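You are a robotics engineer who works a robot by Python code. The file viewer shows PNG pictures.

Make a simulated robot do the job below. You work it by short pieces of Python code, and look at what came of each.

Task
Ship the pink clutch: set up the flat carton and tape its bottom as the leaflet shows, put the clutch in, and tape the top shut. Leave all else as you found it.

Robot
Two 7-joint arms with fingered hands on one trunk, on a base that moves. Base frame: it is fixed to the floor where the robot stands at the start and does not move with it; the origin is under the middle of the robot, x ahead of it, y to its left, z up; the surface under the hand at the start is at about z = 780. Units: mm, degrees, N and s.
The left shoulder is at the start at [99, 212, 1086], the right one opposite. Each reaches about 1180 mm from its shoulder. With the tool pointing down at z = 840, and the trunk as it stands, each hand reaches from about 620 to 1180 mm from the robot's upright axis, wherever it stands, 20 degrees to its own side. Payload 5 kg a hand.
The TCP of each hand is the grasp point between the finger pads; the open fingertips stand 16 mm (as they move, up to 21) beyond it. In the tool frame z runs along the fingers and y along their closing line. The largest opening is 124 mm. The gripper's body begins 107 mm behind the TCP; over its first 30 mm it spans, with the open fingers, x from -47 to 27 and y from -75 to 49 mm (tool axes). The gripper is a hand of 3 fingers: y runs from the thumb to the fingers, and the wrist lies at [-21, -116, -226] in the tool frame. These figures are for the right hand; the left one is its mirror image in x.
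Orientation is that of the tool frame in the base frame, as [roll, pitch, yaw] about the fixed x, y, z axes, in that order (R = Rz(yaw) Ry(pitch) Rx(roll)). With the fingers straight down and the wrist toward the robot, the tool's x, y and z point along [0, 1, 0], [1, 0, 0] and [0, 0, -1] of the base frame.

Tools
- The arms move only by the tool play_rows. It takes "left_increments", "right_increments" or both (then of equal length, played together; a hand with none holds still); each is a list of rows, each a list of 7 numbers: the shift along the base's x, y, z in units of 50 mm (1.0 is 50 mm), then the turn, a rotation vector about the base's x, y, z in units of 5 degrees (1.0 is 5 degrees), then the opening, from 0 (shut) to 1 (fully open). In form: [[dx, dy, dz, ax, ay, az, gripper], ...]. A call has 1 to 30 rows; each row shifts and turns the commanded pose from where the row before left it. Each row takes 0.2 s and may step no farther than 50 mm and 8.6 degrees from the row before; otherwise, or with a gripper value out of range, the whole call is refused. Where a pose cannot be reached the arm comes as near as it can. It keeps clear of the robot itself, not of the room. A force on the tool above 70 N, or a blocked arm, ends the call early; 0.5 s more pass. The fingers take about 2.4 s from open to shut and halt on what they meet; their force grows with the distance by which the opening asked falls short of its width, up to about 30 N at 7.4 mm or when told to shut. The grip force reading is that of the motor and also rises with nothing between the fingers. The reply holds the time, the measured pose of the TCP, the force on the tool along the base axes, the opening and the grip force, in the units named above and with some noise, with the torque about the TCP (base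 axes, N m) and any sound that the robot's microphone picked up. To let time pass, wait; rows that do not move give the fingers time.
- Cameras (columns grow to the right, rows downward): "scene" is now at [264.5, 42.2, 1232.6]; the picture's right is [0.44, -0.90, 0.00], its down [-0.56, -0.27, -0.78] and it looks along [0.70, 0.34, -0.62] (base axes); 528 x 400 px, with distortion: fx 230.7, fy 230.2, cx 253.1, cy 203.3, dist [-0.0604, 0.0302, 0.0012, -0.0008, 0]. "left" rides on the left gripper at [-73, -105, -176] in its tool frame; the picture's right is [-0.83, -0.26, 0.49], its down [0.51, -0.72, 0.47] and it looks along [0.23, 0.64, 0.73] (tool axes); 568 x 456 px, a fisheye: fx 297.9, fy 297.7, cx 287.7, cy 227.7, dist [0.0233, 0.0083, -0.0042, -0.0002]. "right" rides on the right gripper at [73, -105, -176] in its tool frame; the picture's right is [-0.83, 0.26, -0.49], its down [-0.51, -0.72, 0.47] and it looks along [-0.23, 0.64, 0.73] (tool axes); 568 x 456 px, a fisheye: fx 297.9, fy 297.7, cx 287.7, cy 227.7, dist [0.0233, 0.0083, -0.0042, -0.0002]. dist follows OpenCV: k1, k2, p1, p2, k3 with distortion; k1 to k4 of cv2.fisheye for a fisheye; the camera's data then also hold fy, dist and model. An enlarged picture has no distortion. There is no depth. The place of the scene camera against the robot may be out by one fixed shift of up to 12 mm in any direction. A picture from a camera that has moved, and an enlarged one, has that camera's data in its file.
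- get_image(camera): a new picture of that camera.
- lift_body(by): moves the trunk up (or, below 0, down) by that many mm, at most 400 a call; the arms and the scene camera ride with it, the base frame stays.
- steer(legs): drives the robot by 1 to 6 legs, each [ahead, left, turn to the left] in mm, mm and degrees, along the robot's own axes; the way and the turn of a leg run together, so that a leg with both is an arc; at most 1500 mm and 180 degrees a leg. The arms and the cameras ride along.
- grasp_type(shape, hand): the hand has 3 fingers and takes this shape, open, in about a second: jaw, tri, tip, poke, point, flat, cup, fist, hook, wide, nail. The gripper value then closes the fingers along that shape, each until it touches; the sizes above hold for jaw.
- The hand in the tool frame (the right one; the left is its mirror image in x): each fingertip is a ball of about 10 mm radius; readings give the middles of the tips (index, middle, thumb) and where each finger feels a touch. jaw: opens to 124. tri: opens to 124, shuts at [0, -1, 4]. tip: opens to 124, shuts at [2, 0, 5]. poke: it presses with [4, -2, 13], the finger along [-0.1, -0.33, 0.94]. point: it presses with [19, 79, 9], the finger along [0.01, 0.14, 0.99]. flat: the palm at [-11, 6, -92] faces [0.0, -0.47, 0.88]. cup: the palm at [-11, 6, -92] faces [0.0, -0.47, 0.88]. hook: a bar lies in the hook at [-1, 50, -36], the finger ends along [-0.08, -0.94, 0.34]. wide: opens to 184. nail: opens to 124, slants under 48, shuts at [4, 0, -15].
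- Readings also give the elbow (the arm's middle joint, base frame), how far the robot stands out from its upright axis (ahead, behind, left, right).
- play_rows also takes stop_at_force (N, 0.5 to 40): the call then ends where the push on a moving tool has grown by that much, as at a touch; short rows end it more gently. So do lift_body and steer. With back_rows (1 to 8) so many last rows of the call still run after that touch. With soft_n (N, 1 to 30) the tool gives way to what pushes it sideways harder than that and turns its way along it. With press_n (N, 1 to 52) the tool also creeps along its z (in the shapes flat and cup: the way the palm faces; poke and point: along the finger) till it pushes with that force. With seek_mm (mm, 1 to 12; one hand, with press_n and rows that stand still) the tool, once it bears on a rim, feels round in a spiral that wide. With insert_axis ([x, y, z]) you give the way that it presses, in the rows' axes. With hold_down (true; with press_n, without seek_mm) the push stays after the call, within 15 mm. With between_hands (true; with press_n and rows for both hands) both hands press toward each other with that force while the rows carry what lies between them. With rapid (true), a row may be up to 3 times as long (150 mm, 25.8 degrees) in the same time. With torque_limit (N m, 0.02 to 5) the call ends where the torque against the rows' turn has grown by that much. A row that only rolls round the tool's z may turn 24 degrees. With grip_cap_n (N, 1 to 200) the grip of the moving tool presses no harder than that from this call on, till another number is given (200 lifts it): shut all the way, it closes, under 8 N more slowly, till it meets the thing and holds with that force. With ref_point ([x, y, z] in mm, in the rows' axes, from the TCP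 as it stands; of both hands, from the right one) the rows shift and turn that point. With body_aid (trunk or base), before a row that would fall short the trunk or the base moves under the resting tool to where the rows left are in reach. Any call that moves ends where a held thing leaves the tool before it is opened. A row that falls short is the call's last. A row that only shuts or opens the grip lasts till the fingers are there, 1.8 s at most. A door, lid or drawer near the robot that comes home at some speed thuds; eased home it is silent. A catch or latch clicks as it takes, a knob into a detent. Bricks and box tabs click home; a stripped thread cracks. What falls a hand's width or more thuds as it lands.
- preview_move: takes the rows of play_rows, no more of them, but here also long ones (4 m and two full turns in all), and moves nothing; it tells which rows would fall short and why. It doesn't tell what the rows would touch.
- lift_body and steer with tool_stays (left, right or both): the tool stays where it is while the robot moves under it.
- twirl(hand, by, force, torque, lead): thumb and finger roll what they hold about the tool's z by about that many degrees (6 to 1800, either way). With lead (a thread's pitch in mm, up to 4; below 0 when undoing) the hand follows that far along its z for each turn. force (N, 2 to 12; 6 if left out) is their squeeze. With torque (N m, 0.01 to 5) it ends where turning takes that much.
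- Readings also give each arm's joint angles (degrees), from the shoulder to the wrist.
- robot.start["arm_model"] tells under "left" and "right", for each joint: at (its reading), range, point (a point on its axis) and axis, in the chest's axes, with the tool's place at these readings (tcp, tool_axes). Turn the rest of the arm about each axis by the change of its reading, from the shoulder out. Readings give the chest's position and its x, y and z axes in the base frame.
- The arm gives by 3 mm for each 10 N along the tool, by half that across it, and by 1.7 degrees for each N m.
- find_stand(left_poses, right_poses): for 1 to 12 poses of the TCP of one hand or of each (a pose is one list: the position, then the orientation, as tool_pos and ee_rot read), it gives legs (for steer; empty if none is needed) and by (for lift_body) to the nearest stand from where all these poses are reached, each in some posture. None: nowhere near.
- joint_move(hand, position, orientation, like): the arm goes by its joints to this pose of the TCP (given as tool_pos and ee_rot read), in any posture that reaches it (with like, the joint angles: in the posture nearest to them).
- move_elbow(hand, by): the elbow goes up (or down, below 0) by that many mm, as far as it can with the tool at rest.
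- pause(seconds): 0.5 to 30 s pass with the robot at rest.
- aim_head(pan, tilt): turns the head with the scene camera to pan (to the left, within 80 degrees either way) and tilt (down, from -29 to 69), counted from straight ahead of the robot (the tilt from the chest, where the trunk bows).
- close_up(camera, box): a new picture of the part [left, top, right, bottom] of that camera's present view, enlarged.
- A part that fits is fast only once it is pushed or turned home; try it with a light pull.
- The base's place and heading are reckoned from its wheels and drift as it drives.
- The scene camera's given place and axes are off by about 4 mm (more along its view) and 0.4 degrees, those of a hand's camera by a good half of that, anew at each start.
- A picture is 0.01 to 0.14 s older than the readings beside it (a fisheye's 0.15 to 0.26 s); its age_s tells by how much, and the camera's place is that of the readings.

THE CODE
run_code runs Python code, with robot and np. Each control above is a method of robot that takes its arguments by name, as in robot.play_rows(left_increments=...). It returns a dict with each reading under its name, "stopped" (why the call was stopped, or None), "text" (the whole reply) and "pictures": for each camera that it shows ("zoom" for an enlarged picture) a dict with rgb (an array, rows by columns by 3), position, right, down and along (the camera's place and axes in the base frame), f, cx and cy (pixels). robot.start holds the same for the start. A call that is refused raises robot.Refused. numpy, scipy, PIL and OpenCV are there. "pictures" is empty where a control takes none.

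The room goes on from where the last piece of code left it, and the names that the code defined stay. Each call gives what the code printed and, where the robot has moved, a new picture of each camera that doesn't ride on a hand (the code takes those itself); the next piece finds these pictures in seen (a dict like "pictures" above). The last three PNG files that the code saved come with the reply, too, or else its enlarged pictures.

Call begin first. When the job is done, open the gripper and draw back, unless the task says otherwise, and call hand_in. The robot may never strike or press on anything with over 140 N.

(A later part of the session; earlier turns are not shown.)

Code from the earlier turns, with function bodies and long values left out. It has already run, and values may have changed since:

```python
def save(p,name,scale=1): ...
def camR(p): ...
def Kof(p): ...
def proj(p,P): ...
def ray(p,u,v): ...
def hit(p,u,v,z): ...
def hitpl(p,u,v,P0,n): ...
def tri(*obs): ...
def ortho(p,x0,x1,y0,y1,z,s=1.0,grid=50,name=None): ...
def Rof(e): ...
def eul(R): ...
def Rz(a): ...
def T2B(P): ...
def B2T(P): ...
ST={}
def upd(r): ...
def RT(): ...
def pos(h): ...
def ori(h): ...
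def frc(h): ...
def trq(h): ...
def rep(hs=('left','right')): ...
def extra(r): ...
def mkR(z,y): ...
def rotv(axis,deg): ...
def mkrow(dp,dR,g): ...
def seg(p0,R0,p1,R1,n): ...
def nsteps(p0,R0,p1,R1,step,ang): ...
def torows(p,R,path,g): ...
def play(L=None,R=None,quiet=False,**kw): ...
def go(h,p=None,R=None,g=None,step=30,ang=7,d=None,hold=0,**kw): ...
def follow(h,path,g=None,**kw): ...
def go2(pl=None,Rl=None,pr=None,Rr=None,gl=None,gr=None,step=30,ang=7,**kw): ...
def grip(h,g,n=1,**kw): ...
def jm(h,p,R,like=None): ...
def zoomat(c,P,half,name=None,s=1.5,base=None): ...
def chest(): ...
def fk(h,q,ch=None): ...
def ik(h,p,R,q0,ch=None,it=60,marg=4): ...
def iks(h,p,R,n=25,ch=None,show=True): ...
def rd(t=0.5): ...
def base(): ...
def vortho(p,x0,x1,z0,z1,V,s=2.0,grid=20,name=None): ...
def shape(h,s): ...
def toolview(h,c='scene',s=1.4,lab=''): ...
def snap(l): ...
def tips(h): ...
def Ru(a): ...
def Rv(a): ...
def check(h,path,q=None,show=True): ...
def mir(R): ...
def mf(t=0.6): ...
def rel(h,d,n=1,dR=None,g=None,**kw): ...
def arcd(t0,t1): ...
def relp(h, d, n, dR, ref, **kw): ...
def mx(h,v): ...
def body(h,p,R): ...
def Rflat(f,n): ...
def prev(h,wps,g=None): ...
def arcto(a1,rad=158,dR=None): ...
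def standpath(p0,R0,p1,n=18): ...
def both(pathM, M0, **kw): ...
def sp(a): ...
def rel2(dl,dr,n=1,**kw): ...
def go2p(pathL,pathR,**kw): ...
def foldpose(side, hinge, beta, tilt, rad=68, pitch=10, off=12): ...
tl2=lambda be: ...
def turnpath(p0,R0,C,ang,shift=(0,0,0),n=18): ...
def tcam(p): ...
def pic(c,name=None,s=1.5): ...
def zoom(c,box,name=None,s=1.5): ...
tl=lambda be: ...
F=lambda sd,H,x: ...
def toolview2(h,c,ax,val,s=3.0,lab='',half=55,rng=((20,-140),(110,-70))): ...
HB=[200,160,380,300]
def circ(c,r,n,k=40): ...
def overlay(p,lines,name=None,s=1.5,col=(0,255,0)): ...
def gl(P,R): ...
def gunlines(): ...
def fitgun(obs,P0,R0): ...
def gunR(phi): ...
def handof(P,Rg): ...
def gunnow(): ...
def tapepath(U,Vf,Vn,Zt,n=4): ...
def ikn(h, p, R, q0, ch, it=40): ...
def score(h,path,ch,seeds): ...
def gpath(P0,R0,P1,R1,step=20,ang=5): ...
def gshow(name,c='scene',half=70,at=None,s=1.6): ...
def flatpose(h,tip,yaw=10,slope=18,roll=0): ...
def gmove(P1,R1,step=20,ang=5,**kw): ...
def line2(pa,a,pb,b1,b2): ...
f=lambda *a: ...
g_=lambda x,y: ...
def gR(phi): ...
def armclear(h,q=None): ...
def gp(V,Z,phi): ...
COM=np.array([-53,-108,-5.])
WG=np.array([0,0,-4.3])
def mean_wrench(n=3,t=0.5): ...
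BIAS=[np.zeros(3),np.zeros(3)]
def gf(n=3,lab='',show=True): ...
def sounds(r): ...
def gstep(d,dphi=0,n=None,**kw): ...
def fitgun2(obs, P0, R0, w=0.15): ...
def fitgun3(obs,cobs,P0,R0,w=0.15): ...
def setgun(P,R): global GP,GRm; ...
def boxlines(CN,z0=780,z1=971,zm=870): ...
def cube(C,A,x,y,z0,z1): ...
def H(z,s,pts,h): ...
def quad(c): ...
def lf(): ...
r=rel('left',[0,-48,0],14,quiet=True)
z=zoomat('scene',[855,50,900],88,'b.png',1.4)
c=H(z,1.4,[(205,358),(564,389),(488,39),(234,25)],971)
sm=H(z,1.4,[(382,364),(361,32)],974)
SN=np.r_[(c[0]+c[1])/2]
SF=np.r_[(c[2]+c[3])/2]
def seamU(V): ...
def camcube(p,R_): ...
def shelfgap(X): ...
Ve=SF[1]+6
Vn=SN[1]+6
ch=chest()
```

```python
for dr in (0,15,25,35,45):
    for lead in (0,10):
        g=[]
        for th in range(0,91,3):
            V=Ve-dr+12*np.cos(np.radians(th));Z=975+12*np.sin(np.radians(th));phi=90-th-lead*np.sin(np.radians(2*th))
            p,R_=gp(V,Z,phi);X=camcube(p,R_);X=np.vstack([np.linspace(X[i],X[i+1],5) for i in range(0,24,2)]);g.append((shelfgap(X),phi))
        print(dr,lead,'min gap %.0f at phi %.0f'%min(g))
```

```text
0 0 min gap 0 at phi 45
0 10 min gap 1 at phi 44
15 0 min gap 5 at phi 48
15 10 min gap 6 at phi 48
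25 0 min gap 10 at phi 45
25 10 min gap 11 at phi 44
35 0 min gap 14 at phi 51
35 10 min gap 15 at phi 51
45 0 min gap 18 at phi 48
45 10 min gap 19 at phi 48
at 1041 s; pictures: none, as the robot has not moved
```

```python
r=rel('left',[0,0,32],5,quiet=True)
r=rel('left',[-1,33,0],4,quiet=True);lf()
r=rel('left',[0,0,-33],9,quiet=True);lf()
r=rel('left',[0,-35,0],10,quiet=True);lf()
z=zoomat('scene',[855,20,900],92,'b.png',1.4)
```

```text
left tips [[867.0, 110.0, 1008.0], [881.0, 141.0, 1007.0], [811.0, 76.0, 1012.0]] [-0.   0.3  0.4]
   left tips [[867.0, 110.0, 981.0], [881.0, 142.0, 982.0], [812.0, 76.0, 985.0]] [ 1.4 -0.1  9.8]
   left tips [[867.0, 76.0, 981.0], [880.0, 108.0, 981.0], [811.0, 42.0, 985.0]] [0.8 2.7 9.3]
at 1050 s; pictures: scene, b.png
```

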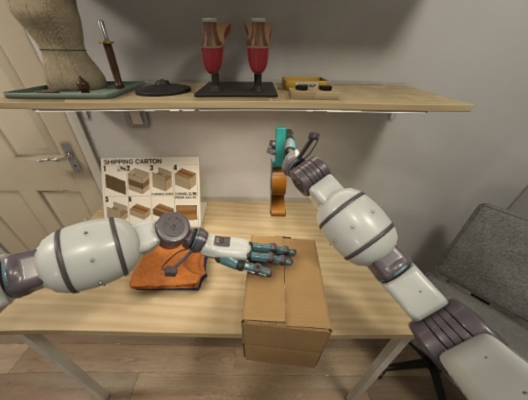

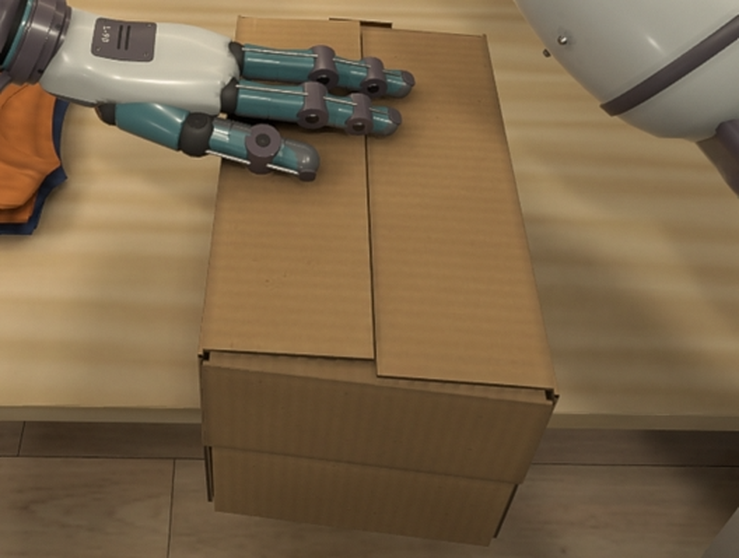

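```python
c=H(z,1.4,[(199,359),(559,397),(487,36),(239,16)],971);quad(c);CN=c
SN=np.r_[(c[0]+c[1])/2];SF=np.r_[(c[2]+c[3])/2];print(SN,SF)
YAW=-5.8;Ve=SF[1]+6
r=rel('left',[0,1,-4],2,quiet=True);lf()
r=gmove([seamU(Ve)+4,Ve+45,941],gR(10),step=15,quiet=True);print(r['stopped'],gunnow()[0])
P,R=gunnow();z=zoomat('scene',P+[0,0,30],40);overlay(z,gl(P,R),'a.png',1.6)
r=gmove([seamU(Ve)+3,Ve+32,928],gR(90),step=15,ang=4,quiet=True);print(r['stopped'],gunnow()[0],ST['right_joint angles'])
x,Fr,Tr=gf(6)
```

```text
[[750.0, -69.9], [931.0, -90.5], [953.9, 165.4], [771.7, 188.4]] short dir -6.9 long dir 85.0 skew 1.9 len 182.0 259.0
[840.5 -80.2] [862.8 176.9]
   left tips [[865.0, 76.0, 981.0], [878.0, 109.0, 981.0], [809.0, 43.0, 985.0]] [ 1.1  1.4 13.6]
None [866.2 228.  940.4]
None [864.8 213.4 925.9] [84.2, 9.7, -35.3, 43.3, 55.4, -83.8, 132.9]
 roller [866.4 214.3 928.1] phi 89.9 Fv 0.1 Fz -0.1 raw [ 0.2 -0.  -0.5] T [0.0, 0.02, 0.0] L [-0.4 -0.3 14.1] tips [-12.0, -48.0, -11.0, -56.0]
at 1062 s; pictures: scene, a.png
```

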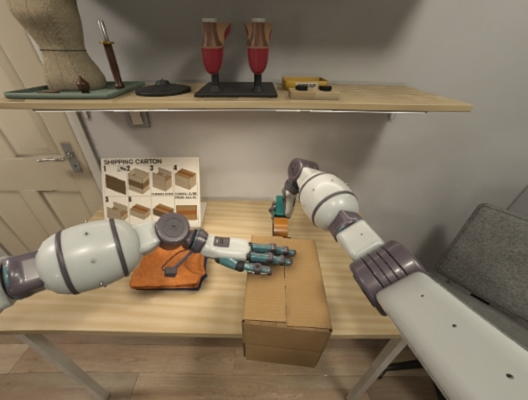

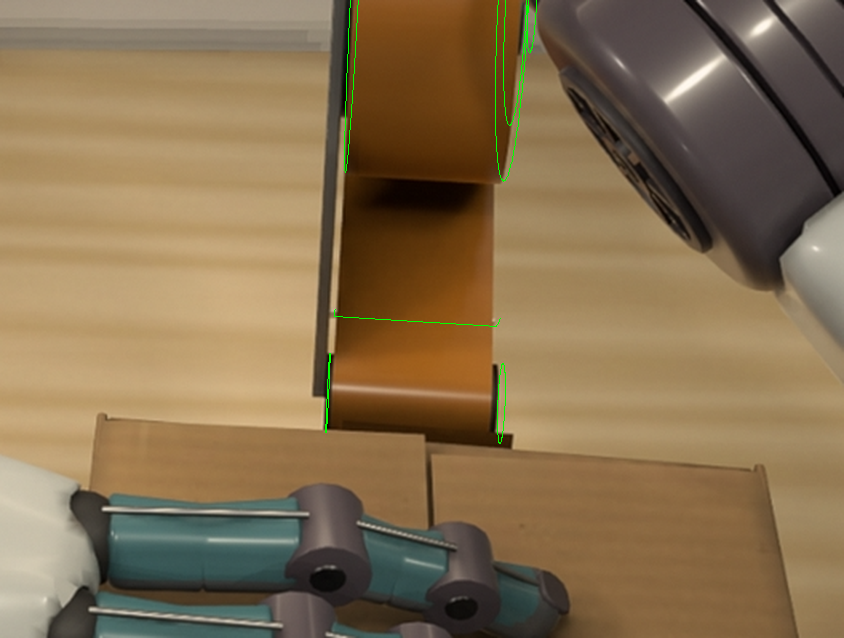

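```python
AX=lambda: Rz(YAW)@np.array([0,1.,0]); LX=lambda: Rz(YAW)@np.array([1.,0,0])
def gs(da,dz,dphi=0,dl=0,**kw): return gstep(AX()*da+[0,0,dz]+LX()*dl,dphi,**kw)
def lat():
    P=gunnow()[0];return P[0]-seamU(P[1])
BIAS[1]=BIAS[1]+Tr
gs(-12,0,dl=-3);gf(1);print(lat())
for i in range(8):
    gs(-2,0);x,_,_=gf(1)
    if x[0]>1.2:break
for i in range(4):
    if x[0]>6.3:break
    gs(-min(1.5,(7.5-x[0])/3),0);x,_,_=gf(2)
print(lat())
```

```text
roller [862.  202.3 927.7] phi 89.8 Fv 0.5 Fz -0.2 raw [ 0.4  0.6 -0. ] T [0.01, 0.04, 0.0] L [-0.6  0.6 14.4] tips [-12.0, -48.0, -11.0, -56.0]
-2.9567982669075263
 roller [860.6 199.9 927.4] phi 89.8 Fv 0.5 Fz -0.1 raw [0.  0.5 0.2] T [-0.01, 0.01, 0.02] L [-1.8 -0.1 13.9] tips [-12.0, -48.0, -11.0, -56.0]
 roller [861.1 198.3 927.8] phi 89.8 Fv 0.3 Fz -0.1 raw [-0.1  0.2 -0.5] T [-0.0, 0.02, 0.02] L [ 0.3 -0.4 13.7] tips [-12.0, -48.0, -11.0, -56.0]
 roller [860.1 196.6 929.2] phi 89.8 Fv 0.0 Fz 0.0 raw [ 0.4  0.  -0. ] T [-0.01, 0.02, -0.01] L [-1.8 -0.5 12.3] tips [-12.0, -48.0, -11.0, -56.0]
 roller [861.7 194.2 929.4] phi 90.0 Fv 2.2 Fz -0.1 raw [0.3 2.4 0.5] T [-0.11, 0.06, 0.07] L [ 1.2 -1.7 14. ] tips [-12.0, -48.0, -11.0, -56.0]
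 roller [860.6 193.8 929.4] phi 90.2 Fv 5.7 Fz -0.8 raw [ 0.2  5.8 -0.5] T [-0.19, 0.03, 0.2] L [-0.8 -0.4 13.9] tips [-12.0, -48.0, -11.0, -56.0]
 roller [860.9 193.9 929.5] phi 90.3 Fv 5.5 Fz -0.7 raw [ 0.5  5.5 -0.6] T [-0.19, 0.03, 0.19] L [-0.1 -0.5 14.3] tips [-12.0, -48.0, -11.0, -56.0]
   >> heard: rip
 roller [860.8 194.3 931.1] phi 90.2 Fv 6.4 Fz -0.7 raw [ 0.3  6.4 -0.7] T [-0.25, 0.05, 0.27] L [ 0.4 -0.6 14.5] tips [-12.0, -48.0, -11.0, -56.0]
-2.945745915892985
at 1074 s; pictures: scene
```

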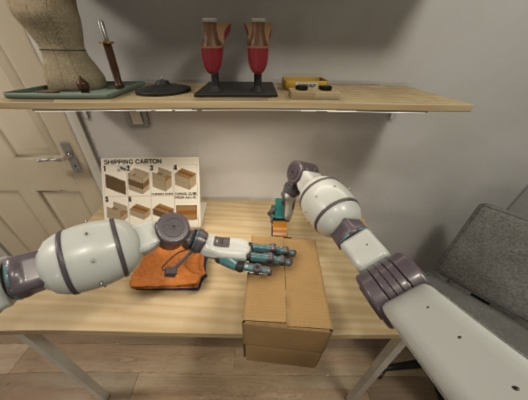

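```python
LOG=[]
_snd=sounds
def sounds(r):
    for l in r['text'].split('\n'):
        if 'heard' in l: LOG.append((l,gunnow()[0].round(1).tolist()))
    _snd(r)
def phinow():
    R=Rz(-YAW)@gunnow()[1];return np.degrees(np.arctan2(-R[1,1],-R[2,1]))
def meas(n=1,lab=''):
    x,Fr,Tr=gf(n,show=False);P,R=gunnow();G=P+R@[-34.5,-215,0]
    tq=(Tr+np.cross((pos('right')-G)/1000,Fr)+np.cross((P+R@COM-G)/1000,WG))@LX()
    th=np.degrees(np.arctan2(x[1],x[0]));th+=360*(th<-90)
    print(lab,'V %.1f z %.1f lat %.1f phi %.1f | Fa %.1f Fz %.1f N %.1f dir %.0f | gripT %.2f | L'%(P[1],P[2],lat(),phinow(),x[0],x[1],np.hypot(*x),th,tq),frc('left').round(0))
    return x,th,tq
def rollstep(th,ds,x,Nt=8,dphi=0,k=3.0,mx_=1.0,lt=0):
    n=np.array([np.cos(np.radians(th)),np.sin(np.radians(th))]);t=np.array([-n[1],n[0]])
    dn=np.clip((x@n-Nt)/k,-mx_,mx_);d=t*ds+n*dn
    return gs(d[0],d[1],dphi,dl=np.clip((lt-lat())*0.4,-1,1))
x,th,tq=meas(2)
for i in range(14):
    rollstep(0,4 if gunnow()[0][2]<962 else 2.5,x);x,th,tq=meas(2)
    if gunnow()[0][2]>969 or abs(tq)>0.62 or not 3<np.hypot(*x)<14 or any('snap' in l[0] for l in LOG):break
```

```text
V 194.3 z 931.0 lat -3.0 phi 90.2 | Fa 7.6 Fz -1.1 N 7.7 dir -8 | gripT 0.48 | L [-1. -1. 15.]
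 V 192.8 z 933.2 lat -0.5 phi 90.3 | Fa 7.1 Fz -0.9 N 7.1 dir -7 | gripT 0.38 | L [-1. -2. 14.]
 V 192.1 z 937.5 lat -1.4 phi 90.3 | Fa 8.1 Fz -1.0 N 8.2 dir -7 | gripT 0.40 | L [-1. -1. 14.]
 V 192.9 z 941.3 lat -1.7 phi 90.2 | Fa 5.3 Fz -0.5 N 5.3 dir -5 | gripT 0.38 | L [-0. -2. 13.]
   >> heard: rip
 V 192.7 z 946.2 lat 1.0 phi 90.2 | Fa 7.2 Fz -0.9 N 7.3 dir -7 | gripT 0.46 | L [-1. -3. 13.]
 V 192.6 z 948.9 lat -0.7 phi 90.2 | Fa 5.8 Fz -0.7 N 5.8 dir -7 | gripT 0.43 | L [-1. -2. 13.]
 V 191.3 z 954.2 lat 1.1 phi 90.4 | Fa 8.8 Fz -1.2 N 8.9 dir -8 | gripT 0.40 | L [-1. -3. 15.]
 V 190.9 z 957.4 lat 0.9 phi 90.3 | Fa 6.3 Fz -0.8 N 6.4 dir -8 | gripT 0.42 | L [-1. -2. 14.]
 V 191.6 z 961.3 lat 0.0 phi 90.3 | Fa 8.8 Fz -1.3 N 8.9 dir -9 | gripT 0.44 | L [ 0. -3. 14.]
   >> heard: rip
 V 192.2 z 965.2 lat 0.4 phi 90.2 | Fa 6.3 Fz -0.8 N 6.3 dir -7 | gripT 0.42 | L [-0. -3. 15.]
 V 189.9 z 968.3 lat 1.5 phi 90.2 | Fa 8.3 Fz -1.3 N 8.4 dir -9 | gripT 0.50 | L [-1. -3. 14.]
 V 191.7 z 970.2 lat -0.5 phi 90.3 | Fa 6.5 Fz -0.9 N 6.5 dir -8 | gripT 0.45 | L [ 0. -1. 13.]
at 1095 s; pictures: scene
```

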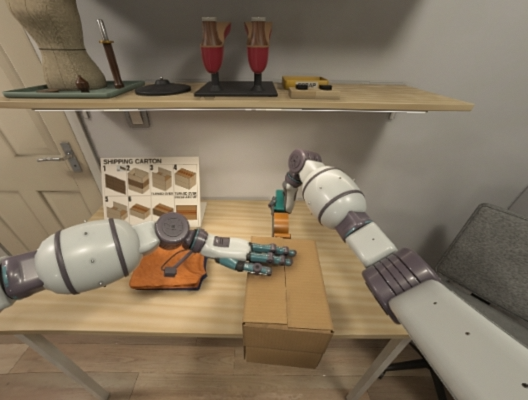

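```python
TH=0
def corner(th_end,nmax,Nt=8,off=2,ds=1.8):
    global TH,x
    for i in range(nmax):
        dphi=np.clip((90-TH-4+off)-phinow(),-8,0)
        N=np.hypot(*x)
        r=rollstep(TH+3,ds if N>3.5 else 0,x,Nt=Nt,dphi=dphi if abs(dphi)>0.7 else 0,k=4.5,mx_=1.2)
        x,th,tq=meas(2,'TH %.0f'%TH)
        if np.hypot(*x)>2.5: TH=float(np.clip(th+7,TH-3,TH+15))
        TH=min(max(TH,0),th_end)
        g=shelfgap(camcube(pos('right'),ori('right')))
        if g<25: print('      cam gap',round(g))
        if r['stopped'] or abs(tq)>0.66 or np.hypot(*x)>15 or g<5 or any('snap' in l[0] for l in LOG): print('break',r['stopped']);break
        if TH>=th_end-1 and phinow()<90-th_end+off+3:break
corner(90,7)
```

```text
TH 0 V 191.3 z 971.9 lat -1.0 phi 88.2 | Fa 6.8 Fz -0.7 N 6.8 dir -6 | gripT 0.41 | L [-1. -1. 13.]
TH 1 V 189.8 z 973.2 lat -1.6 phi 86.3 | Fa 6.8 Fz -0.7 N 6.9 dir -6 | gripT 0.49 | L [ 0. -3. 15.]
TH 1 V 190.0 z 974.0 lat 0.3 phi 86.2 | Fa 6.4 Fz -0.8 N 6.5 dir -7 | gripT 0.52 | L [-1. -3. 15.]
TH 0 V 188.6 z 975.9 lat 0.4 phi 86.1 | Fa 7.2 Fz -0.8 N 7.3 dir -6 | gripT 0.48 | L [-0. -2. 15.]
TH 1 V 189.0 z 978.2 lat -0.7 phi 86.2 | Fa 6.3 Fz -0.8 N 6.4 dir -7 | gripT 0.53 | L [-1. -2. 15.]
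TH 0 V 188.5 z 980.2 lat -0.1 phi 86.2 | Fa 5.8 Fz -0.7 N 5.8 dir -7 | gripT 0.51 | L [-1. -3. 13.]
TH 0 V 187.6 z 981.1 lat -0.3 phi 86.1 | Fa 8.6 Fz -1.4 N 8.7 dir -9 | gripT 0.60 | L [-1. -4. 14.]
at 1107 s; pictures: scene
```

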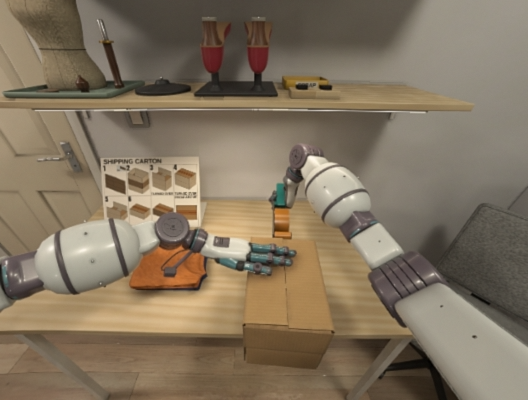

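```python
P,R=gunnow();z=zoomat('scene',P,30);overlay(z,gl(P,R),'a.png',1.6)
z=zoom('right',HB,'c.png',1.2)
z=zoomat('scene',[855,20,900],92);overlay(z,boxlines(CN),'b.png',1.4)
```

```text
at 1107 s; pictures: a.png, c.png, b.png
```

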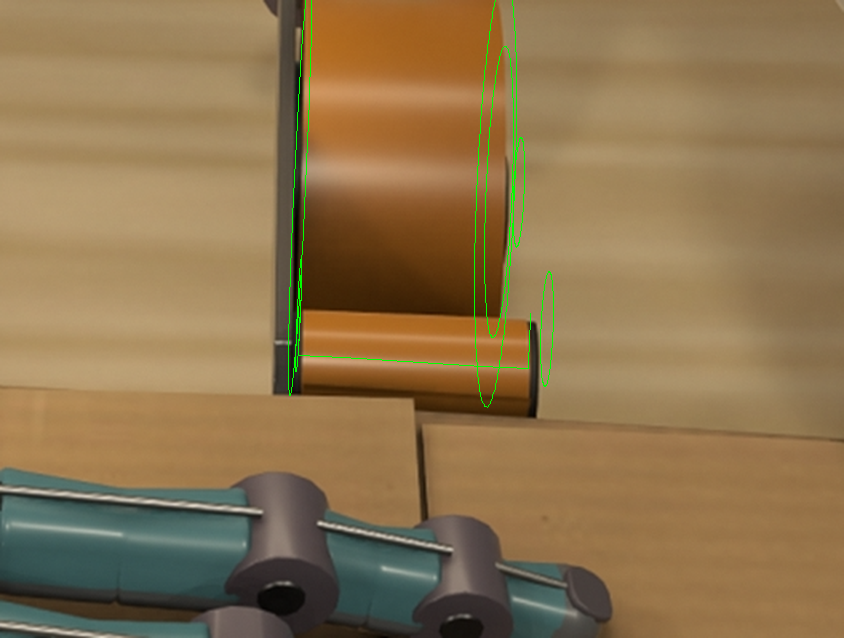

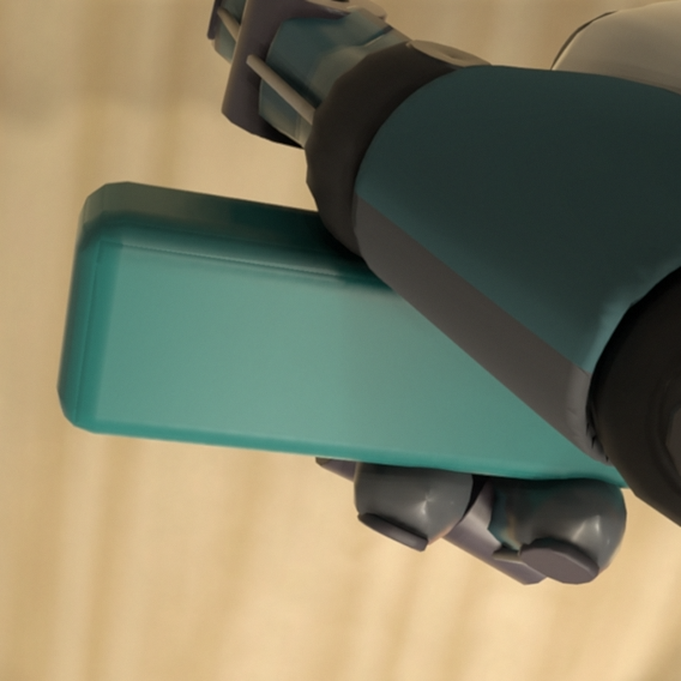

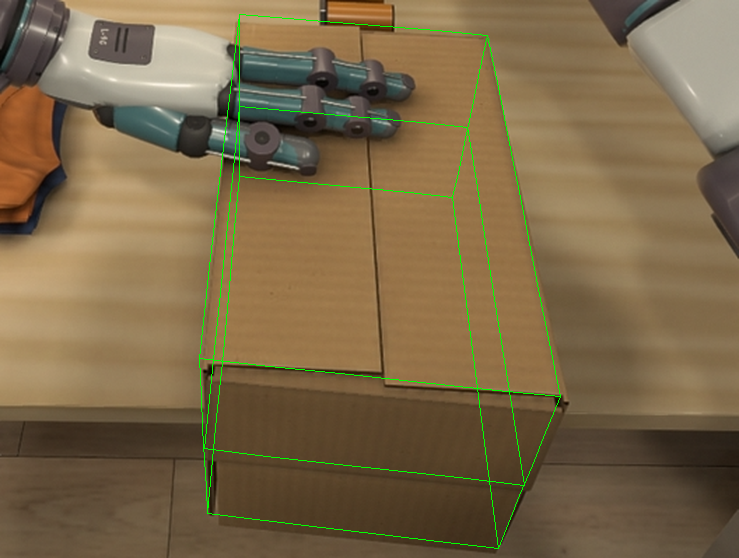

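```python
def slipfix(deg):
    P,R=gunnow();G=P+R@[-34.5,-215,0];D=rotv(R[:,2],deg);setgun(G+D@(P-G),D@R);print(gunnow()[0],phinow())
slipfix(1.8)
SN=SN+[4,-7];SF=SF+[0,-7]
r=rel('left',[0,1,-2.5],1,quiet=True);lf()
x,th,tq=meas(2)
corner(90,6,Nt=7.3)
```

```text
GP [-205.5   39.5 -143.3] GR [[-0.14, -0.93, 0.35], [-0.85, 0.29, 0.44], [-0.51, -0.24, -0.82]]
[863.3 187.1 974.3] 84.33346784984528
   left tips [[866.0, 75.0, 980.0], [880.0, 107.0, 980.0], [811.0, 48.0, 983.0]] [-0.5 -2.2 18.5]
 V 184.6 z 977.9 lat -2.1 phi 84.8 | Fa 2.2 Fz 1.4 N 2.6 dir 34 | gripT 0.09 | L [-1. -2. 17.]
TH 0 V 182.7 z 980.7 lat -1.4 phi 84.8 | Fa 1.6 Fz 1.3 N 2.1 dir 39 | gripT 0.10 | L [ 0. -3. 18.]
TH 0 V 183.0 z 978.8 lat 0.5 phi 85.0 | Fa 1.5 Fz 2.0 N 2.5 dir 53 | gripT -0.03 | L [-1. -1. 17.]
   >> heard: rip
TH 15 V 181.4 z 979.2 lat -0.2 phi 77.3 | Fa 4.3 Fz 2.3 N 4.9 dir 28 | gripT -0.03 | L [-1. -4. 18.]
TH 30 V 180.9 z 980.6 lat -0.4 phi 68.9 | Fa 4.3 Fz 2.5 N 5.0 dir 30 | gripT 0.04 | L [ 0. -2. 18.]
TH 37 V 181.0 z 981.8 lat 0.1 phi 60.7 | Fa 5.2 Fz 3.1 N 6.0 dir 30 | gripT 0.15 | L [-1. -3. 18.]
TH 37 V 179.3 z 982.1 lat -0.4 phi 52.7 | Fa 4.3 Fz 2.9 N 5.2 dir 34 | gripT 0.22 | L [-0. -1. 19.]
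      cam gap 16
at 1121 s; pictures: scene
```

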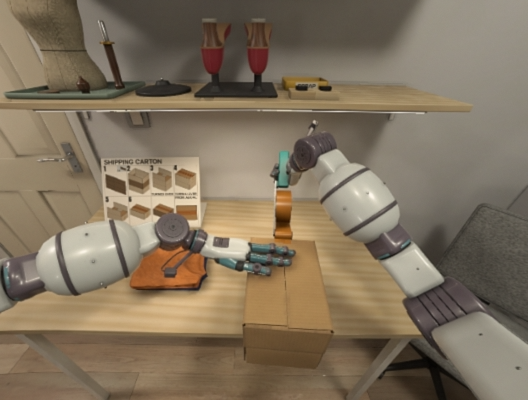

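```python
corner(90,10,Nt=7.5,ds=2.0)
P,R=gunnow();z=zoomat('scene',P,35);overlay(z,gl(P,R),'a.png',1.6)
```

```text
TH 41 V 179.1 z 983.3 lat 1.2 phi 47.0 | Fa 7.6 Fz 4.8 N 9.0 dir 32 | gripT 0.32 | L [-0. -0. 19.]
      cam gap 11
TH 39 V 177.8 z 983.1 lat 0.9 phi 46.7 | Fa 7.7 Fz 4.7 N 9.0 dir 31 | gripT 0.41 | L [ 0. -0. 18.]
      cam gap 12
TH 38 V 177.6 z 984.1 lat 0.9 phi 46.6 | Fa 7.1 Fz 3.8 N 8.1 dir 28 | gripT 0.49 | L [ 1. -1. 17.]
      cam gap 12
TH 35 V 176.3 z 985.6 lat 0.6 phi 46.5 | Fa 7.2 Fz 3.3 N 7.9 dir 24 | gripT 0.60 | L [-1. -2. 17.]
      cam gap 12
TH 32 V 173.5 z 987.7 lat -1.8 phi 47.2 | Fa 0.5 Fz 1.2 N 1.3 dir 68 | gripT 0.11 | L [ 0. -0. 17.]
      cam gap 11
TH 32 V 170.6 z 987.8 lat -2.5 phi 47.1 | Fa 0.1 Fz 1.7 N 1.7 dir 88 | gripT -0.03 | L [-1. -0. 17.]
      cam gap 14
TH 32 V 169.7 z 986.9 lat -0.4 phi 46.9 | Fa 0.4 Fz 1.9 N 2.0 dir 78 | gripT -0.04 | L [-1. -0. 18.]
      cam gap 15
TH 32 V 169.2 z 986.8 lat -0.9 phi 47.2 | Fa -0.1 Fz 1.9 N 1.9 dir 92 | gripT -0.08 | L [ 0. -1. 18.]
      cam gap 15
TH 32 V 167.7 z 986.8 lat 0.7 phi 47.2 | Fa 0.5 Fz 2.5 N 2.5 dir 79 | gripT -0.11 | L [ 0. -1. 17.]
      cam gap 16
TH 47 V 169.3 z 984.3 lat -1.0 phi 40.3 | Fa -0.1 Fz 3.7 N 3.7 dir 91 | gripT -0.37 | L [ 0.  1. 17.]
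at 1139 s; pictures: scene, a.png
```

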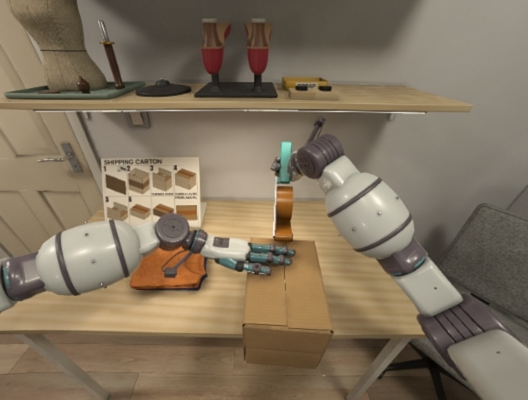

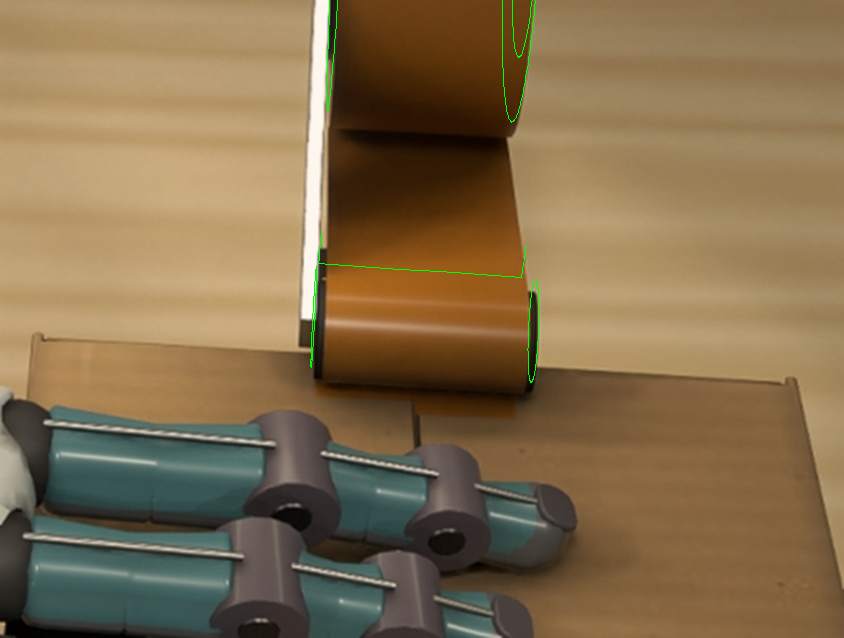

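```python
def snapped(): return any('snap' in l[0] for l in LOG)
for i in range(6):
    dphi=np.clip(4-phinow(),-7.5,0)
    if abs(dphi)<1:break
    rollstep(90,0,x,Nt=3.5,dphi=dphi,k=3,mx_=1.5);x,th,tq=meas(1)
    if snapped() or abs(tq)>0.65:break
for i in range(9):
    rollstep(90,3 if x[1]>5 else 0,x,Nt=8,k=4.5,mx_=1.2);x,th,tq=meas(2)
    if snapped() or abs(tq)>0.65 or gunnow()[0][1]<146:break
print(tips('left'))
P,R=gunnow();z=zoomat('scene',P,35);overlay(z,gl(P,R),'a.png',1.6)
```

```text
V 170.2 z 983.2 lat -0.3 phi 32.6 | Fa 0.5 Fz 4.2 N 4.2 dir 83 | gripT -0.41 | L [ 1. -0. 18.]
 V 169.5 z 982.0 lat 0.4 phi 25.1 | Fa 0.7 Fz 5.0 N 5.1 dir 82 | gripT -0.38 | L [-0. -1. 17.]
 V 170.6 z 983.0 lat -0.2 phi 17.7 | Fa -0.2 Fz 4.5 N 4.5 dir 93 | gripT -0.42 | L [-1. -0. 18.]
 V 167.7 z 984.5 lat 0.8 phi 10.2 | Fa 0.2 Fz 5.8 N 5.8 dir 88 | gripT -0.38 | L [-1. -0. 17.]
 V 169.2 z 984.5 lat -1.2 phi 3.8 | Fa -0.0 Fz 6.9 N 6.9 dir 90 | gripT -0.40 | L [-1. -0. 17.]
 V 168.0 z 986.0 lat -0.2 phi 3.5 | Fa 0.8 Fz 8.3 N 8.3 dir 84 | gripT -0.25 | L [-0.  1. 16.]
 V 165.9 z 985.2 lat -0.7 phi 3.4 | Fa 0.8 Fz 6.8 N 6.9 dir 83 | gripT -0.24 | L [-0. -1. 17.]
 V 161.0 z 984.9 lat 0.5 phi 3.5 | Fa 1.0 Fz 8.1 N 8.2 dir 83 | gripT -0.24 | L [-1. -0. 17.]
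 V 159.2 z 984.6 lat 0.5 phi 3.6 | Fa 1.1 Fz 8.4 N 8.5 dir 83 | gripT -0.24 | L [-0. -0. 17.]
 V 156.3 z 985.1 lat -1.5 phi 3.5 | Fa 0.7 Fz 6.7 N 6.7 dir 84 | gripT -0.24 | L [-1.  0. 17.]
   >> heard: rip
 V 152.4 z 984.2 lat -0.0 phi 3.5 | Fa 1.1 Fz 8.4 N 8.4 dir 82 | gripT -0.26 | L [-0.  0. 17.]
 V 150.1 z 985.6 lat 0.3 phi 3.5 | Fa 0.9 Fz 7.1 N 7.2 dir 83 | gripT -0.24 | L [ 0.  1. 17.]
 V 145.8 z 986.2 lat -0.3 phi 3.7 | Fa 1.0 Fz 8.7 N 8.7 dir 84 | gripT -0.29 | L [-1.  1. 17.]
[[865.8  78.1 979.9]
 [879.2 110.  979.6]
 [810.3  49.2 982.6]]
at 1161 s; pictures: scene, a.png
```

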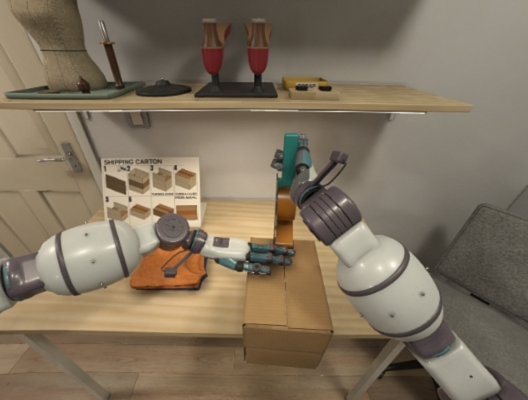

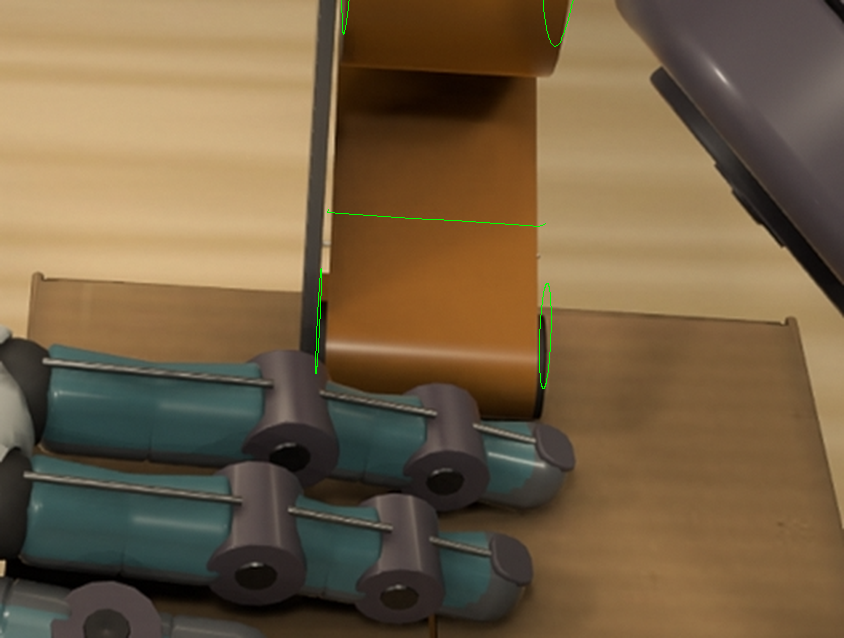

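```python
r=rel('left',[0,-4,22],4,quiet=True);lf();x,th,tq=meas(1)
r=rel('left',[-74,2,0],5,quiet=True);lf()
r=rel('left',[0,0,-18],6,quiet=True);lf();x,th,tq=meas(1)
z=zoomat('scene',[855,60,950],75,'b.png',1.6)
```

```text
left tips [[868.0, 73.0, 990.0], [881.0, 104.0, 988.0], [811.0, 38.0, 994.0]] [ 0.   0.3 -0. ]
 V 147.1 z 983.2 lat -0.1 phi 3.7 | Fa 0.9 Fz 9.7 N 9.7 dir 85 | gripT -0.36 | L [ 0. -0. -0.]
   left tips [[793.0, 76.0, 989.0], [806.0, 107.0, 988.0], [736.0, 41.0, 994.0]] [ 0.2  0.4 -0.3]
   left tips [[793.0, 74.0, 982.0], [807.0, 106.0, 981.0], [736.0, 39.0, 982.0]] [ 0.6 -0.2  8.9]
 V 147.1 z 984.3 lat -1.0 phi 3.7 | Fa 1.2 Fz 8.9 N 8.9 dir 82 | gripT -0.24 | L [ 1. -1. 12.]
at 1169 s; pictures: scene, b.png
```

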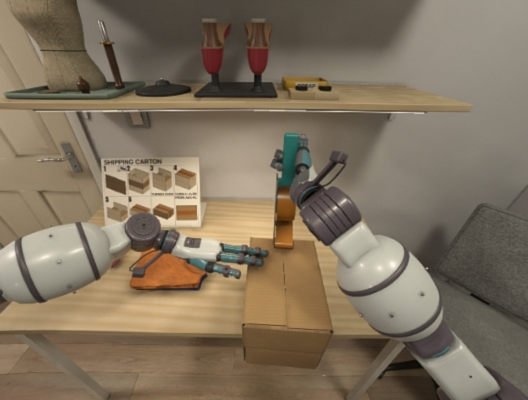

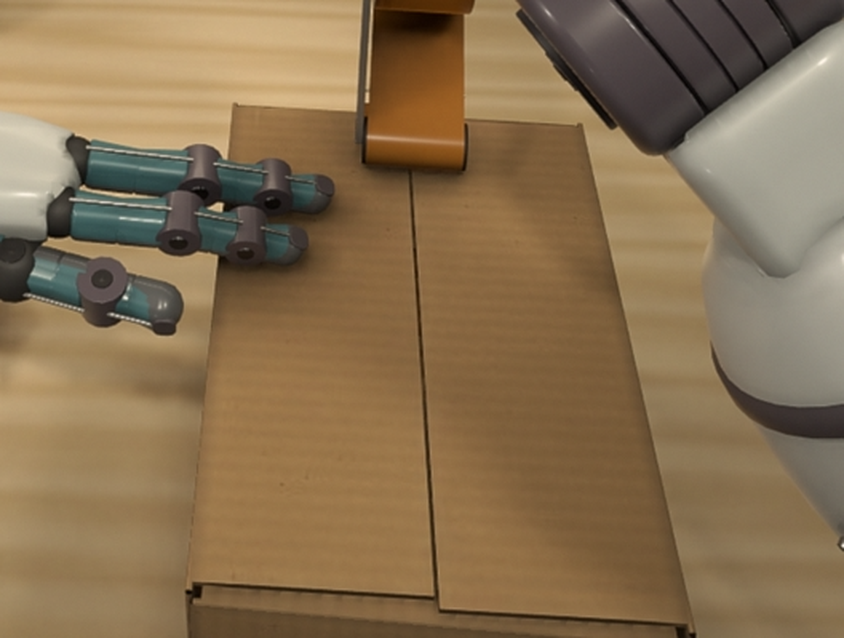

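```python
sm=H(z,1.6,[(437,603),(411,175)],974);print(sm,[seamU(v) for v in sm[:,1]])
d=sm[1]-sm[0];SN=sm[0]+[0,0];SF=sm[0]+d/d[1]*255;print(SN,SF,np.degrees(np.arctan2(d[0],d[1])))
def along(Vend,ds=6,Nt=8.5,nmax=30):
    global x
    for i in range(nmax):
        V=gunnow()[0][1]
        if V<=Vend+1:break
        r=rollstep(90,min(ds,V-Vend) if x[1]>6.3 else 0,x,Nt=Nt,k=5,mx_=1.0);x,th,tq=meas(1)
        if r['stopped'] or snapped() or abs(tq)>0.65 or x[1]>15: print('break');break
along(78)
print(ST['right_joint angles'])
```

```text
[[841.7 -83. ]
 [856.3 125.5]] [np.float64(844.7571285689987), np.float64(859.6084951195027)]
[841.7 -83. ] [859.6 172. ] 4.007423277766195
 V 141.0 z 983.4 lat 1.1 phi 3.7 | Fa 1.2 Fz 9.0 N 9.1 dir 82 | gripT -0.31 | L [ 1. -1. 13.]
   >> heard: rip
 V 133.6 z 984.2 lat 1.7 phi 3.6 | Fa 0.8 Fz 7.6 N 7.7 dir 84 | gripT -0.26 | L [ 1. -0. 13.]
 V 129.4 z 984.3 lat 1.2 phi 3.5 | Fa 1.0 Fz 7.8 N 7.9 dir 83 | gripT -0.25 | L [ 1. -0. 13.]
 V 122.3 z 983.4 lat 0.3 phi 3.6 | Fa 1.2 Fz 8.2 N 8.2 dir 82 | gripT -0.22 | L [ 0. -1. 12.]
 V 117.7 z 984.1 lat -0.3 phi 3.7 | Fa 1.2 Fz 9.1 N 9.1 dir 83 | gripT -0.31 | L [-0.  0. 12.]
   >> heard: rip
 V 111.1 z 983.6 lat -0.8 phi 3.6 | Fa 1.1 Fz 8.6 N 8.6 dir 83 | gripT -0.28 | L [ 0. -0. 12.]
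 V 104.7 z 984.7 lat -1.3 phi 3.6 | Fa 1.1 Fz 9.0 N 9.1 dir 83 | gripT -0.26 | L [ 0.  0. 12.]
 V 97.9 z 984.0 lat -1.0 phi 3.6 | Fa 0.8 Fz 7.8 N 7.9 dir 84 | gripT -0.26 | L [ 0. -0. 14.]
   >> heard: rip
 V 92.1 z 984.1 lat 1.6 phi 3.8 | Fa 0.8 Fz 9.0 N 9.1 dir 85 | gripT -0.38 | L [ 0. -0. 13.]
 V 86.0 z 982.4 lat 0.5 phi 3.7 | Fa 0.8 Fz 8.6 N 8.6 dir 85 | gripT -0.30 | L [-1. -1. 12.]
 V 80.4 z 984.4 lat -0.7 phi 3.7 | Fa 1.2 Fz 9.2 N 9.2 dir 82 | gripT -0.27 | L [ 0. -1. 12.]
 V 77.4 z 984.6 lat -1.0 phi 3.9 | Fa 0.9 Fz 8.9 N 8.9 dir 84 | gripT -0.33 | L [ 0. -0. 12.]
[50.1, 26.3, -30.0, 135.3, -0.2, -61.4, 148.2]
at 1184 s; pictures: scene
```

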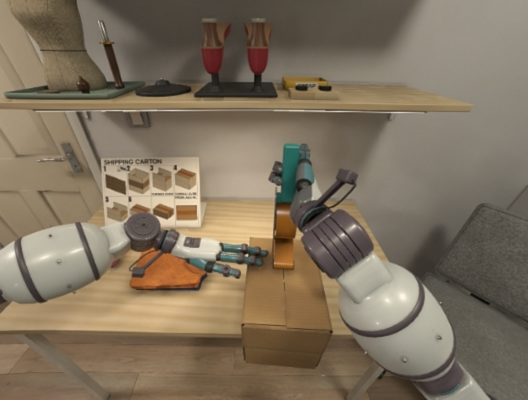

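```python
ch=chest();Vn=SN[1]+4
for dV in (-200,-240,-280):
  q=np.array(ST['right_joint angles']);cc=(ch[0]+[0,dV,0],ch[1]);s=''
  for V,Z,phi in ((77,986,3),(0,986,0),(Vn,986,-3),(Vn-4,985,-25),(Vn-8,983,-45),(Vn-11,978,-70),(Vn-12,970,-92),(Vn-12,922,-97),(Vn-12,922,-70),(Vn-12,922,-40)):
    p,R_=gp(V,Z,phi);q,e,m,pts=ikn('right',p,R_,q,cc);s+=' | %d e%.0f m%.0f'%(phi,e,m)
  print(dV,s)
  for d in ([0,0,0],[50,0,0]):
    ql,e,m,pts=ikn('left',pos('left')+d,ori('left'),np.array(ST['left_joint angles']),cc);print('    left',round(e),round(m),ql.round())
p,R_=gp(Vn-12,922,-97);print(p,body('right',p,R_))
```

```text
-200  | 3 e0 m26 | 0 e0 m24 | -3 e0 m12 | -25 e0 m8 | -45 e0 m10 | -70 e0 m22 | -92 e0 m36 | -97 e0 m31 | -70 e0 m28 | -40 e0 m14
    left 0 42 [ 75.  29. -44.  67. 109. -73. -74.]
    left 0 45 [ 76.  26. -45.  68. 108. -70. -72.]
-240  | 3 e0 m26 | 0 e0 m25 | -3 e0 m18 | -25 e0 m13 | -45 e0 m15 | -70 e0 m26 | -92 e0 m41 | -97 e0 m30 | -70 e0 m32 | -40 e0 m18
    left 0 39 [ 79.  24. -43.  57. 108. -76. -78.]
    left 0 41 [ 80.  22. -44.  57. 107. -74. -76.]
-280  | 3 e0 m26 | 0 e0 m25 | -3 e0 m23 | -25 e0 m18 | -45 e0 m19 | -70 e0 m30 | -92 e0 m40 | -97 e0 m29 | -70 e0 m36 | -40 e0 m23
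    left 0 35 [ 84.  19. -42.  43. 107. -80. -84.]
    left 0 38 [ 84.  16. -43.  44. 106. -77. -82.]
[ 754.2 -326.2  960.5] {'cam': array([ 875., -374.,  786.]), 'wrist': array([ 888., -273.,  750.]), 'heel': array([ 842., -306.,  803.]), 'thumbbase': array([ 788., -324.,  886.]), 'knuckle': array([ 851., -301.,  946.])}
at 1184 s; pictures: none, as the robot has not moved
```

```python
gs(0,3.5);x,th,tq=meas(1)
r=upd(robot.steer(legs=[[-260,0,0]],tool_stays='both'));sounds(r);print(r['stopped'],base());lf();x,th,tq=meas(2)
P,R=gunnow();z=zoomat('scene',[850,20,960],50);overlay(z,gl(P,R)+[[list(SN)+[974],list(SF)+[974]]],'b.png',1.6)
```

```text
V 82.1 z 984.3 lat -2.5 phi 3.0 | Fa 0.2 Fz 0.8 N 0.8 dir 78 | gripT -0.06 | L [ 0. -1. 13.]
None [ 768.4 -780.8   89.5]
   left tips [[791.0, 75.0, 980.0], [806.0, 106.0, 980.0], [736.0, 41.0, 985.0]] [ 0.9 -1.6  7.5]
 V 84.0 z 985.3 lat -0.4 phi 2.5 | Fa 0.1 Fz 2.0 N 2.0 dir 88 | gripT -0.12 | L [-2.  0.  3.]
at 1193 s; pictures: scene, b.png
```

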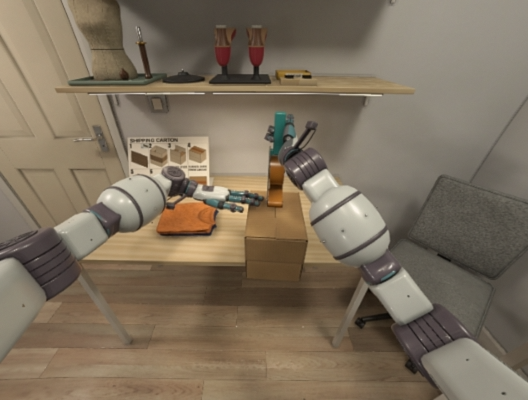

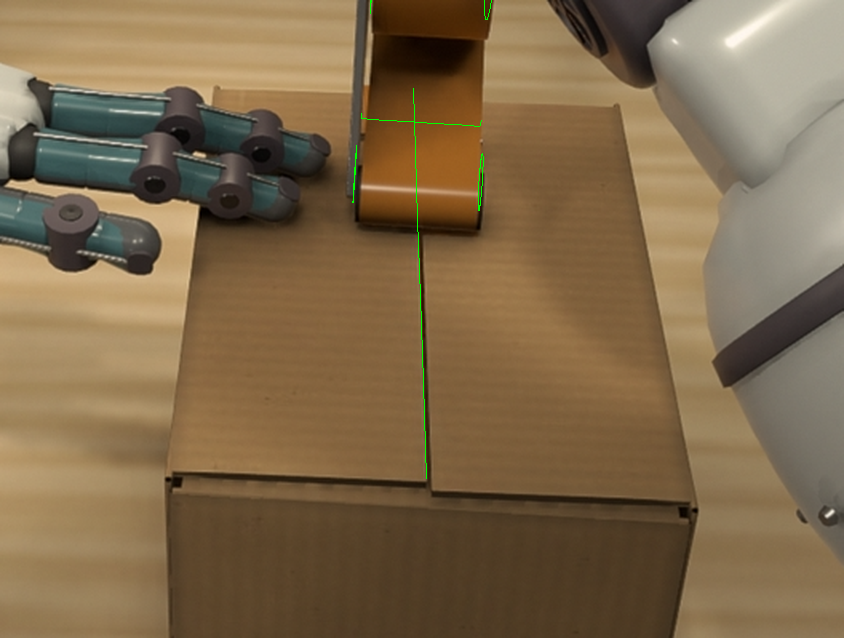

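```python
SN=SN+[1.5,0];SF=SF+[1.5,0]
r=rel('left',[0,0,-5],2,quiet=True);lf();x,th,tq=meas(1)
along(12)
```

```text
left tips [[793.0, 75.0, 981.0], [806.0, 107.0, 981.0], [735.0, 41.0, 981.0]] [ 0.6 -0.4  4.9]
 V 84.0 z 985.2 lat -2.5 phi 2.4 | Fa 0.5 Fz 2.9 N 3.0 dir 81 | gripT -0.08 | L [ 1. -0.  6.]
 V 82.7 z 984.7 lat -0.5 phi 2.9 | Fa 0.1 Fz 4.0 N 4.0 dir 88 | gripT -0.19 | L [ 0. -1.  7.]
 V 80.9 z 983.7 lat 0.2 phi 3.2 | Fa 0.8 Fz 6.9 N 6.9 dir 84 | gripT -0.20 | L [0. 1. 6.]
 V 75.4 z 984.3 lat -1.4 phi 3.2 | Fa 0.6 Fz 7.0 N 7.0 dir 85 | gripT -0.25 | L [1. 1. 6.]
   >> heard: rip
 V 69.1 z 983.3 lat 0.2 phi 3.2 | Fa 0.9 Fz 7.8 N 7.9 dir 84 | gripT -0.31 | L [-0. -0.  6.]
 V 62.1 z 983.3 lat 0.6 phi 3.3 | Fa 0.8 Fz 8.3 N 8.4 dir 85 | gripT -0.28 | L [ 0. -0.  7.]
 V 56.4 z 983.5 lat 0.0 phi 3.3 | Fa 0.2 Fz 7.0 N 7.0 dir 88 | gripT -0.32 | L [-1.  0.  6.]
   >> heard: rip
 V 51.9 z 984.9 lat -0.3 phi 3.2 | Fa 0.6 Fz 7.5 N 7.5 dir 86 | gripT -0.30 | L [ 2. -0.  6.]
 V 44.7 z 984.0 lat -0.7 phi 3.3 | Fa 1.0 Fz 8.8 N 8.8 dir 84 | gripT -0.29 | L [-0.  1.  7.]
 V 38.4 z 982.6 lat -0.4 phi 3.4 | Fa 0.8 Fz 9.0 N 9.1 dir 85 | gripT -0.35 | L [1. 1. 6.]
 V 31.3 z 983.0 lat -1.1 phi 3.4 | Fa 0.7 Fz 8.1 N 8.1 dir 85 | gripT -0.29 | L [0. 0. 6.]
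   >> heard: rip
 V 25.8 z 982.8 lat -0.8 phi 3.3 | Fa 1.0 Fz 8.4 N 8.5 dir 83 | gripT -0.29 | L [ 0. -1.  7.]
 V 21.3 z 983.6 lat -1.2 phi 3.4 | Fa 0.7 Fz 8.4 N 8.4 dir 85 | gripT -0.31 | L [-0. -1.  6.]
 V 13.9 z 984.2 lat -0.5 phi 3.4 | Fa 1.2 Fz 9.7 N 9.8 dir 83 | gripT -0.34 | L [0. 0. 7.]
 V 13.4 z 982.8 lat -0.2 phi 3.3 | Fa 0.4 Fz 6.5 N 6.5 dir 87 | gripT -0.35 | L [ 1. -0.  6.]
 V 11.0 z 983.3 lat 0.5 phi 3.3 | Fa 1.1 Fz 8.9 N 9.0 dir 83 | gripT -0.24 | L [-0. -0.  7.]
at 1214 s; pictures: scene
```

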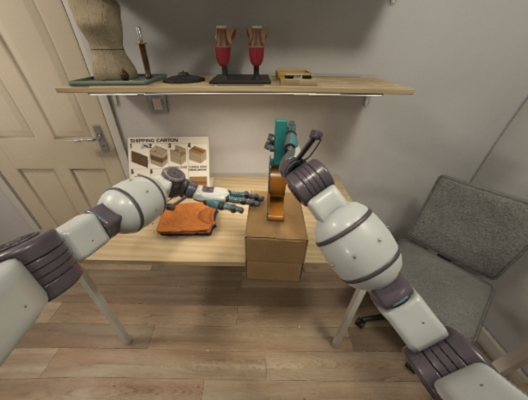

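```python
r=rel('left',[0,0,20],4,quiet=True);lf()
r=rel('left',[66,22,0],5,quiet=True);lf()
r=rel('left',[0,0,-20],6,quiet=True);F=lf()
for i in range(5):
    if F[2]>18:break
    r=rel('left',[0,0,-min(4,(21-F[2])/1.6)],2,quiet=True);F=lf()
x,th,tq=meas(1)
z=zoomat('scene',[850,60,960],45,'b.png',1.6)
```

```text
left tips [[793.0, 75.0, 995.0], [807.0, 106.0, 996.0], [736.0, 40.0, 998.0]] [-0.1  0.1 -0.3]
   left tips [[859.0, 98.0, 996.0], [873.0, 128.0, 997.0], [802.0, 62.0, 999.0]] [ 0.1 -0.4  0.4]
   left tips [[859.0, 97.0, 982.0], [873.0, 129.0, 983.0], [803.0, 64.0, 983.0]] [-0.7 -0.5  7.1]
   left tips [[860.0, 97.0, 982.0], [874.0, 129.0, 982.0], [803.0, 64.0, 984.0]] [ 0.1 -1.2 12.9]
   left tips [[860.0, 99.0, 982.0], [873.0, 128.0, 981.0], [802.0, 63.0, 984.0]] [ 0.5 -1.5 19.6]
 V 11.0 z 983.3 lat 0.4 phi 3.1 | Fa 0.6 Fz 6.4 N 6.4 dir 84 | gripT -0.24 | L [ 0. -0. 19.]
at 1223 s; pictures: scene, b.png
```

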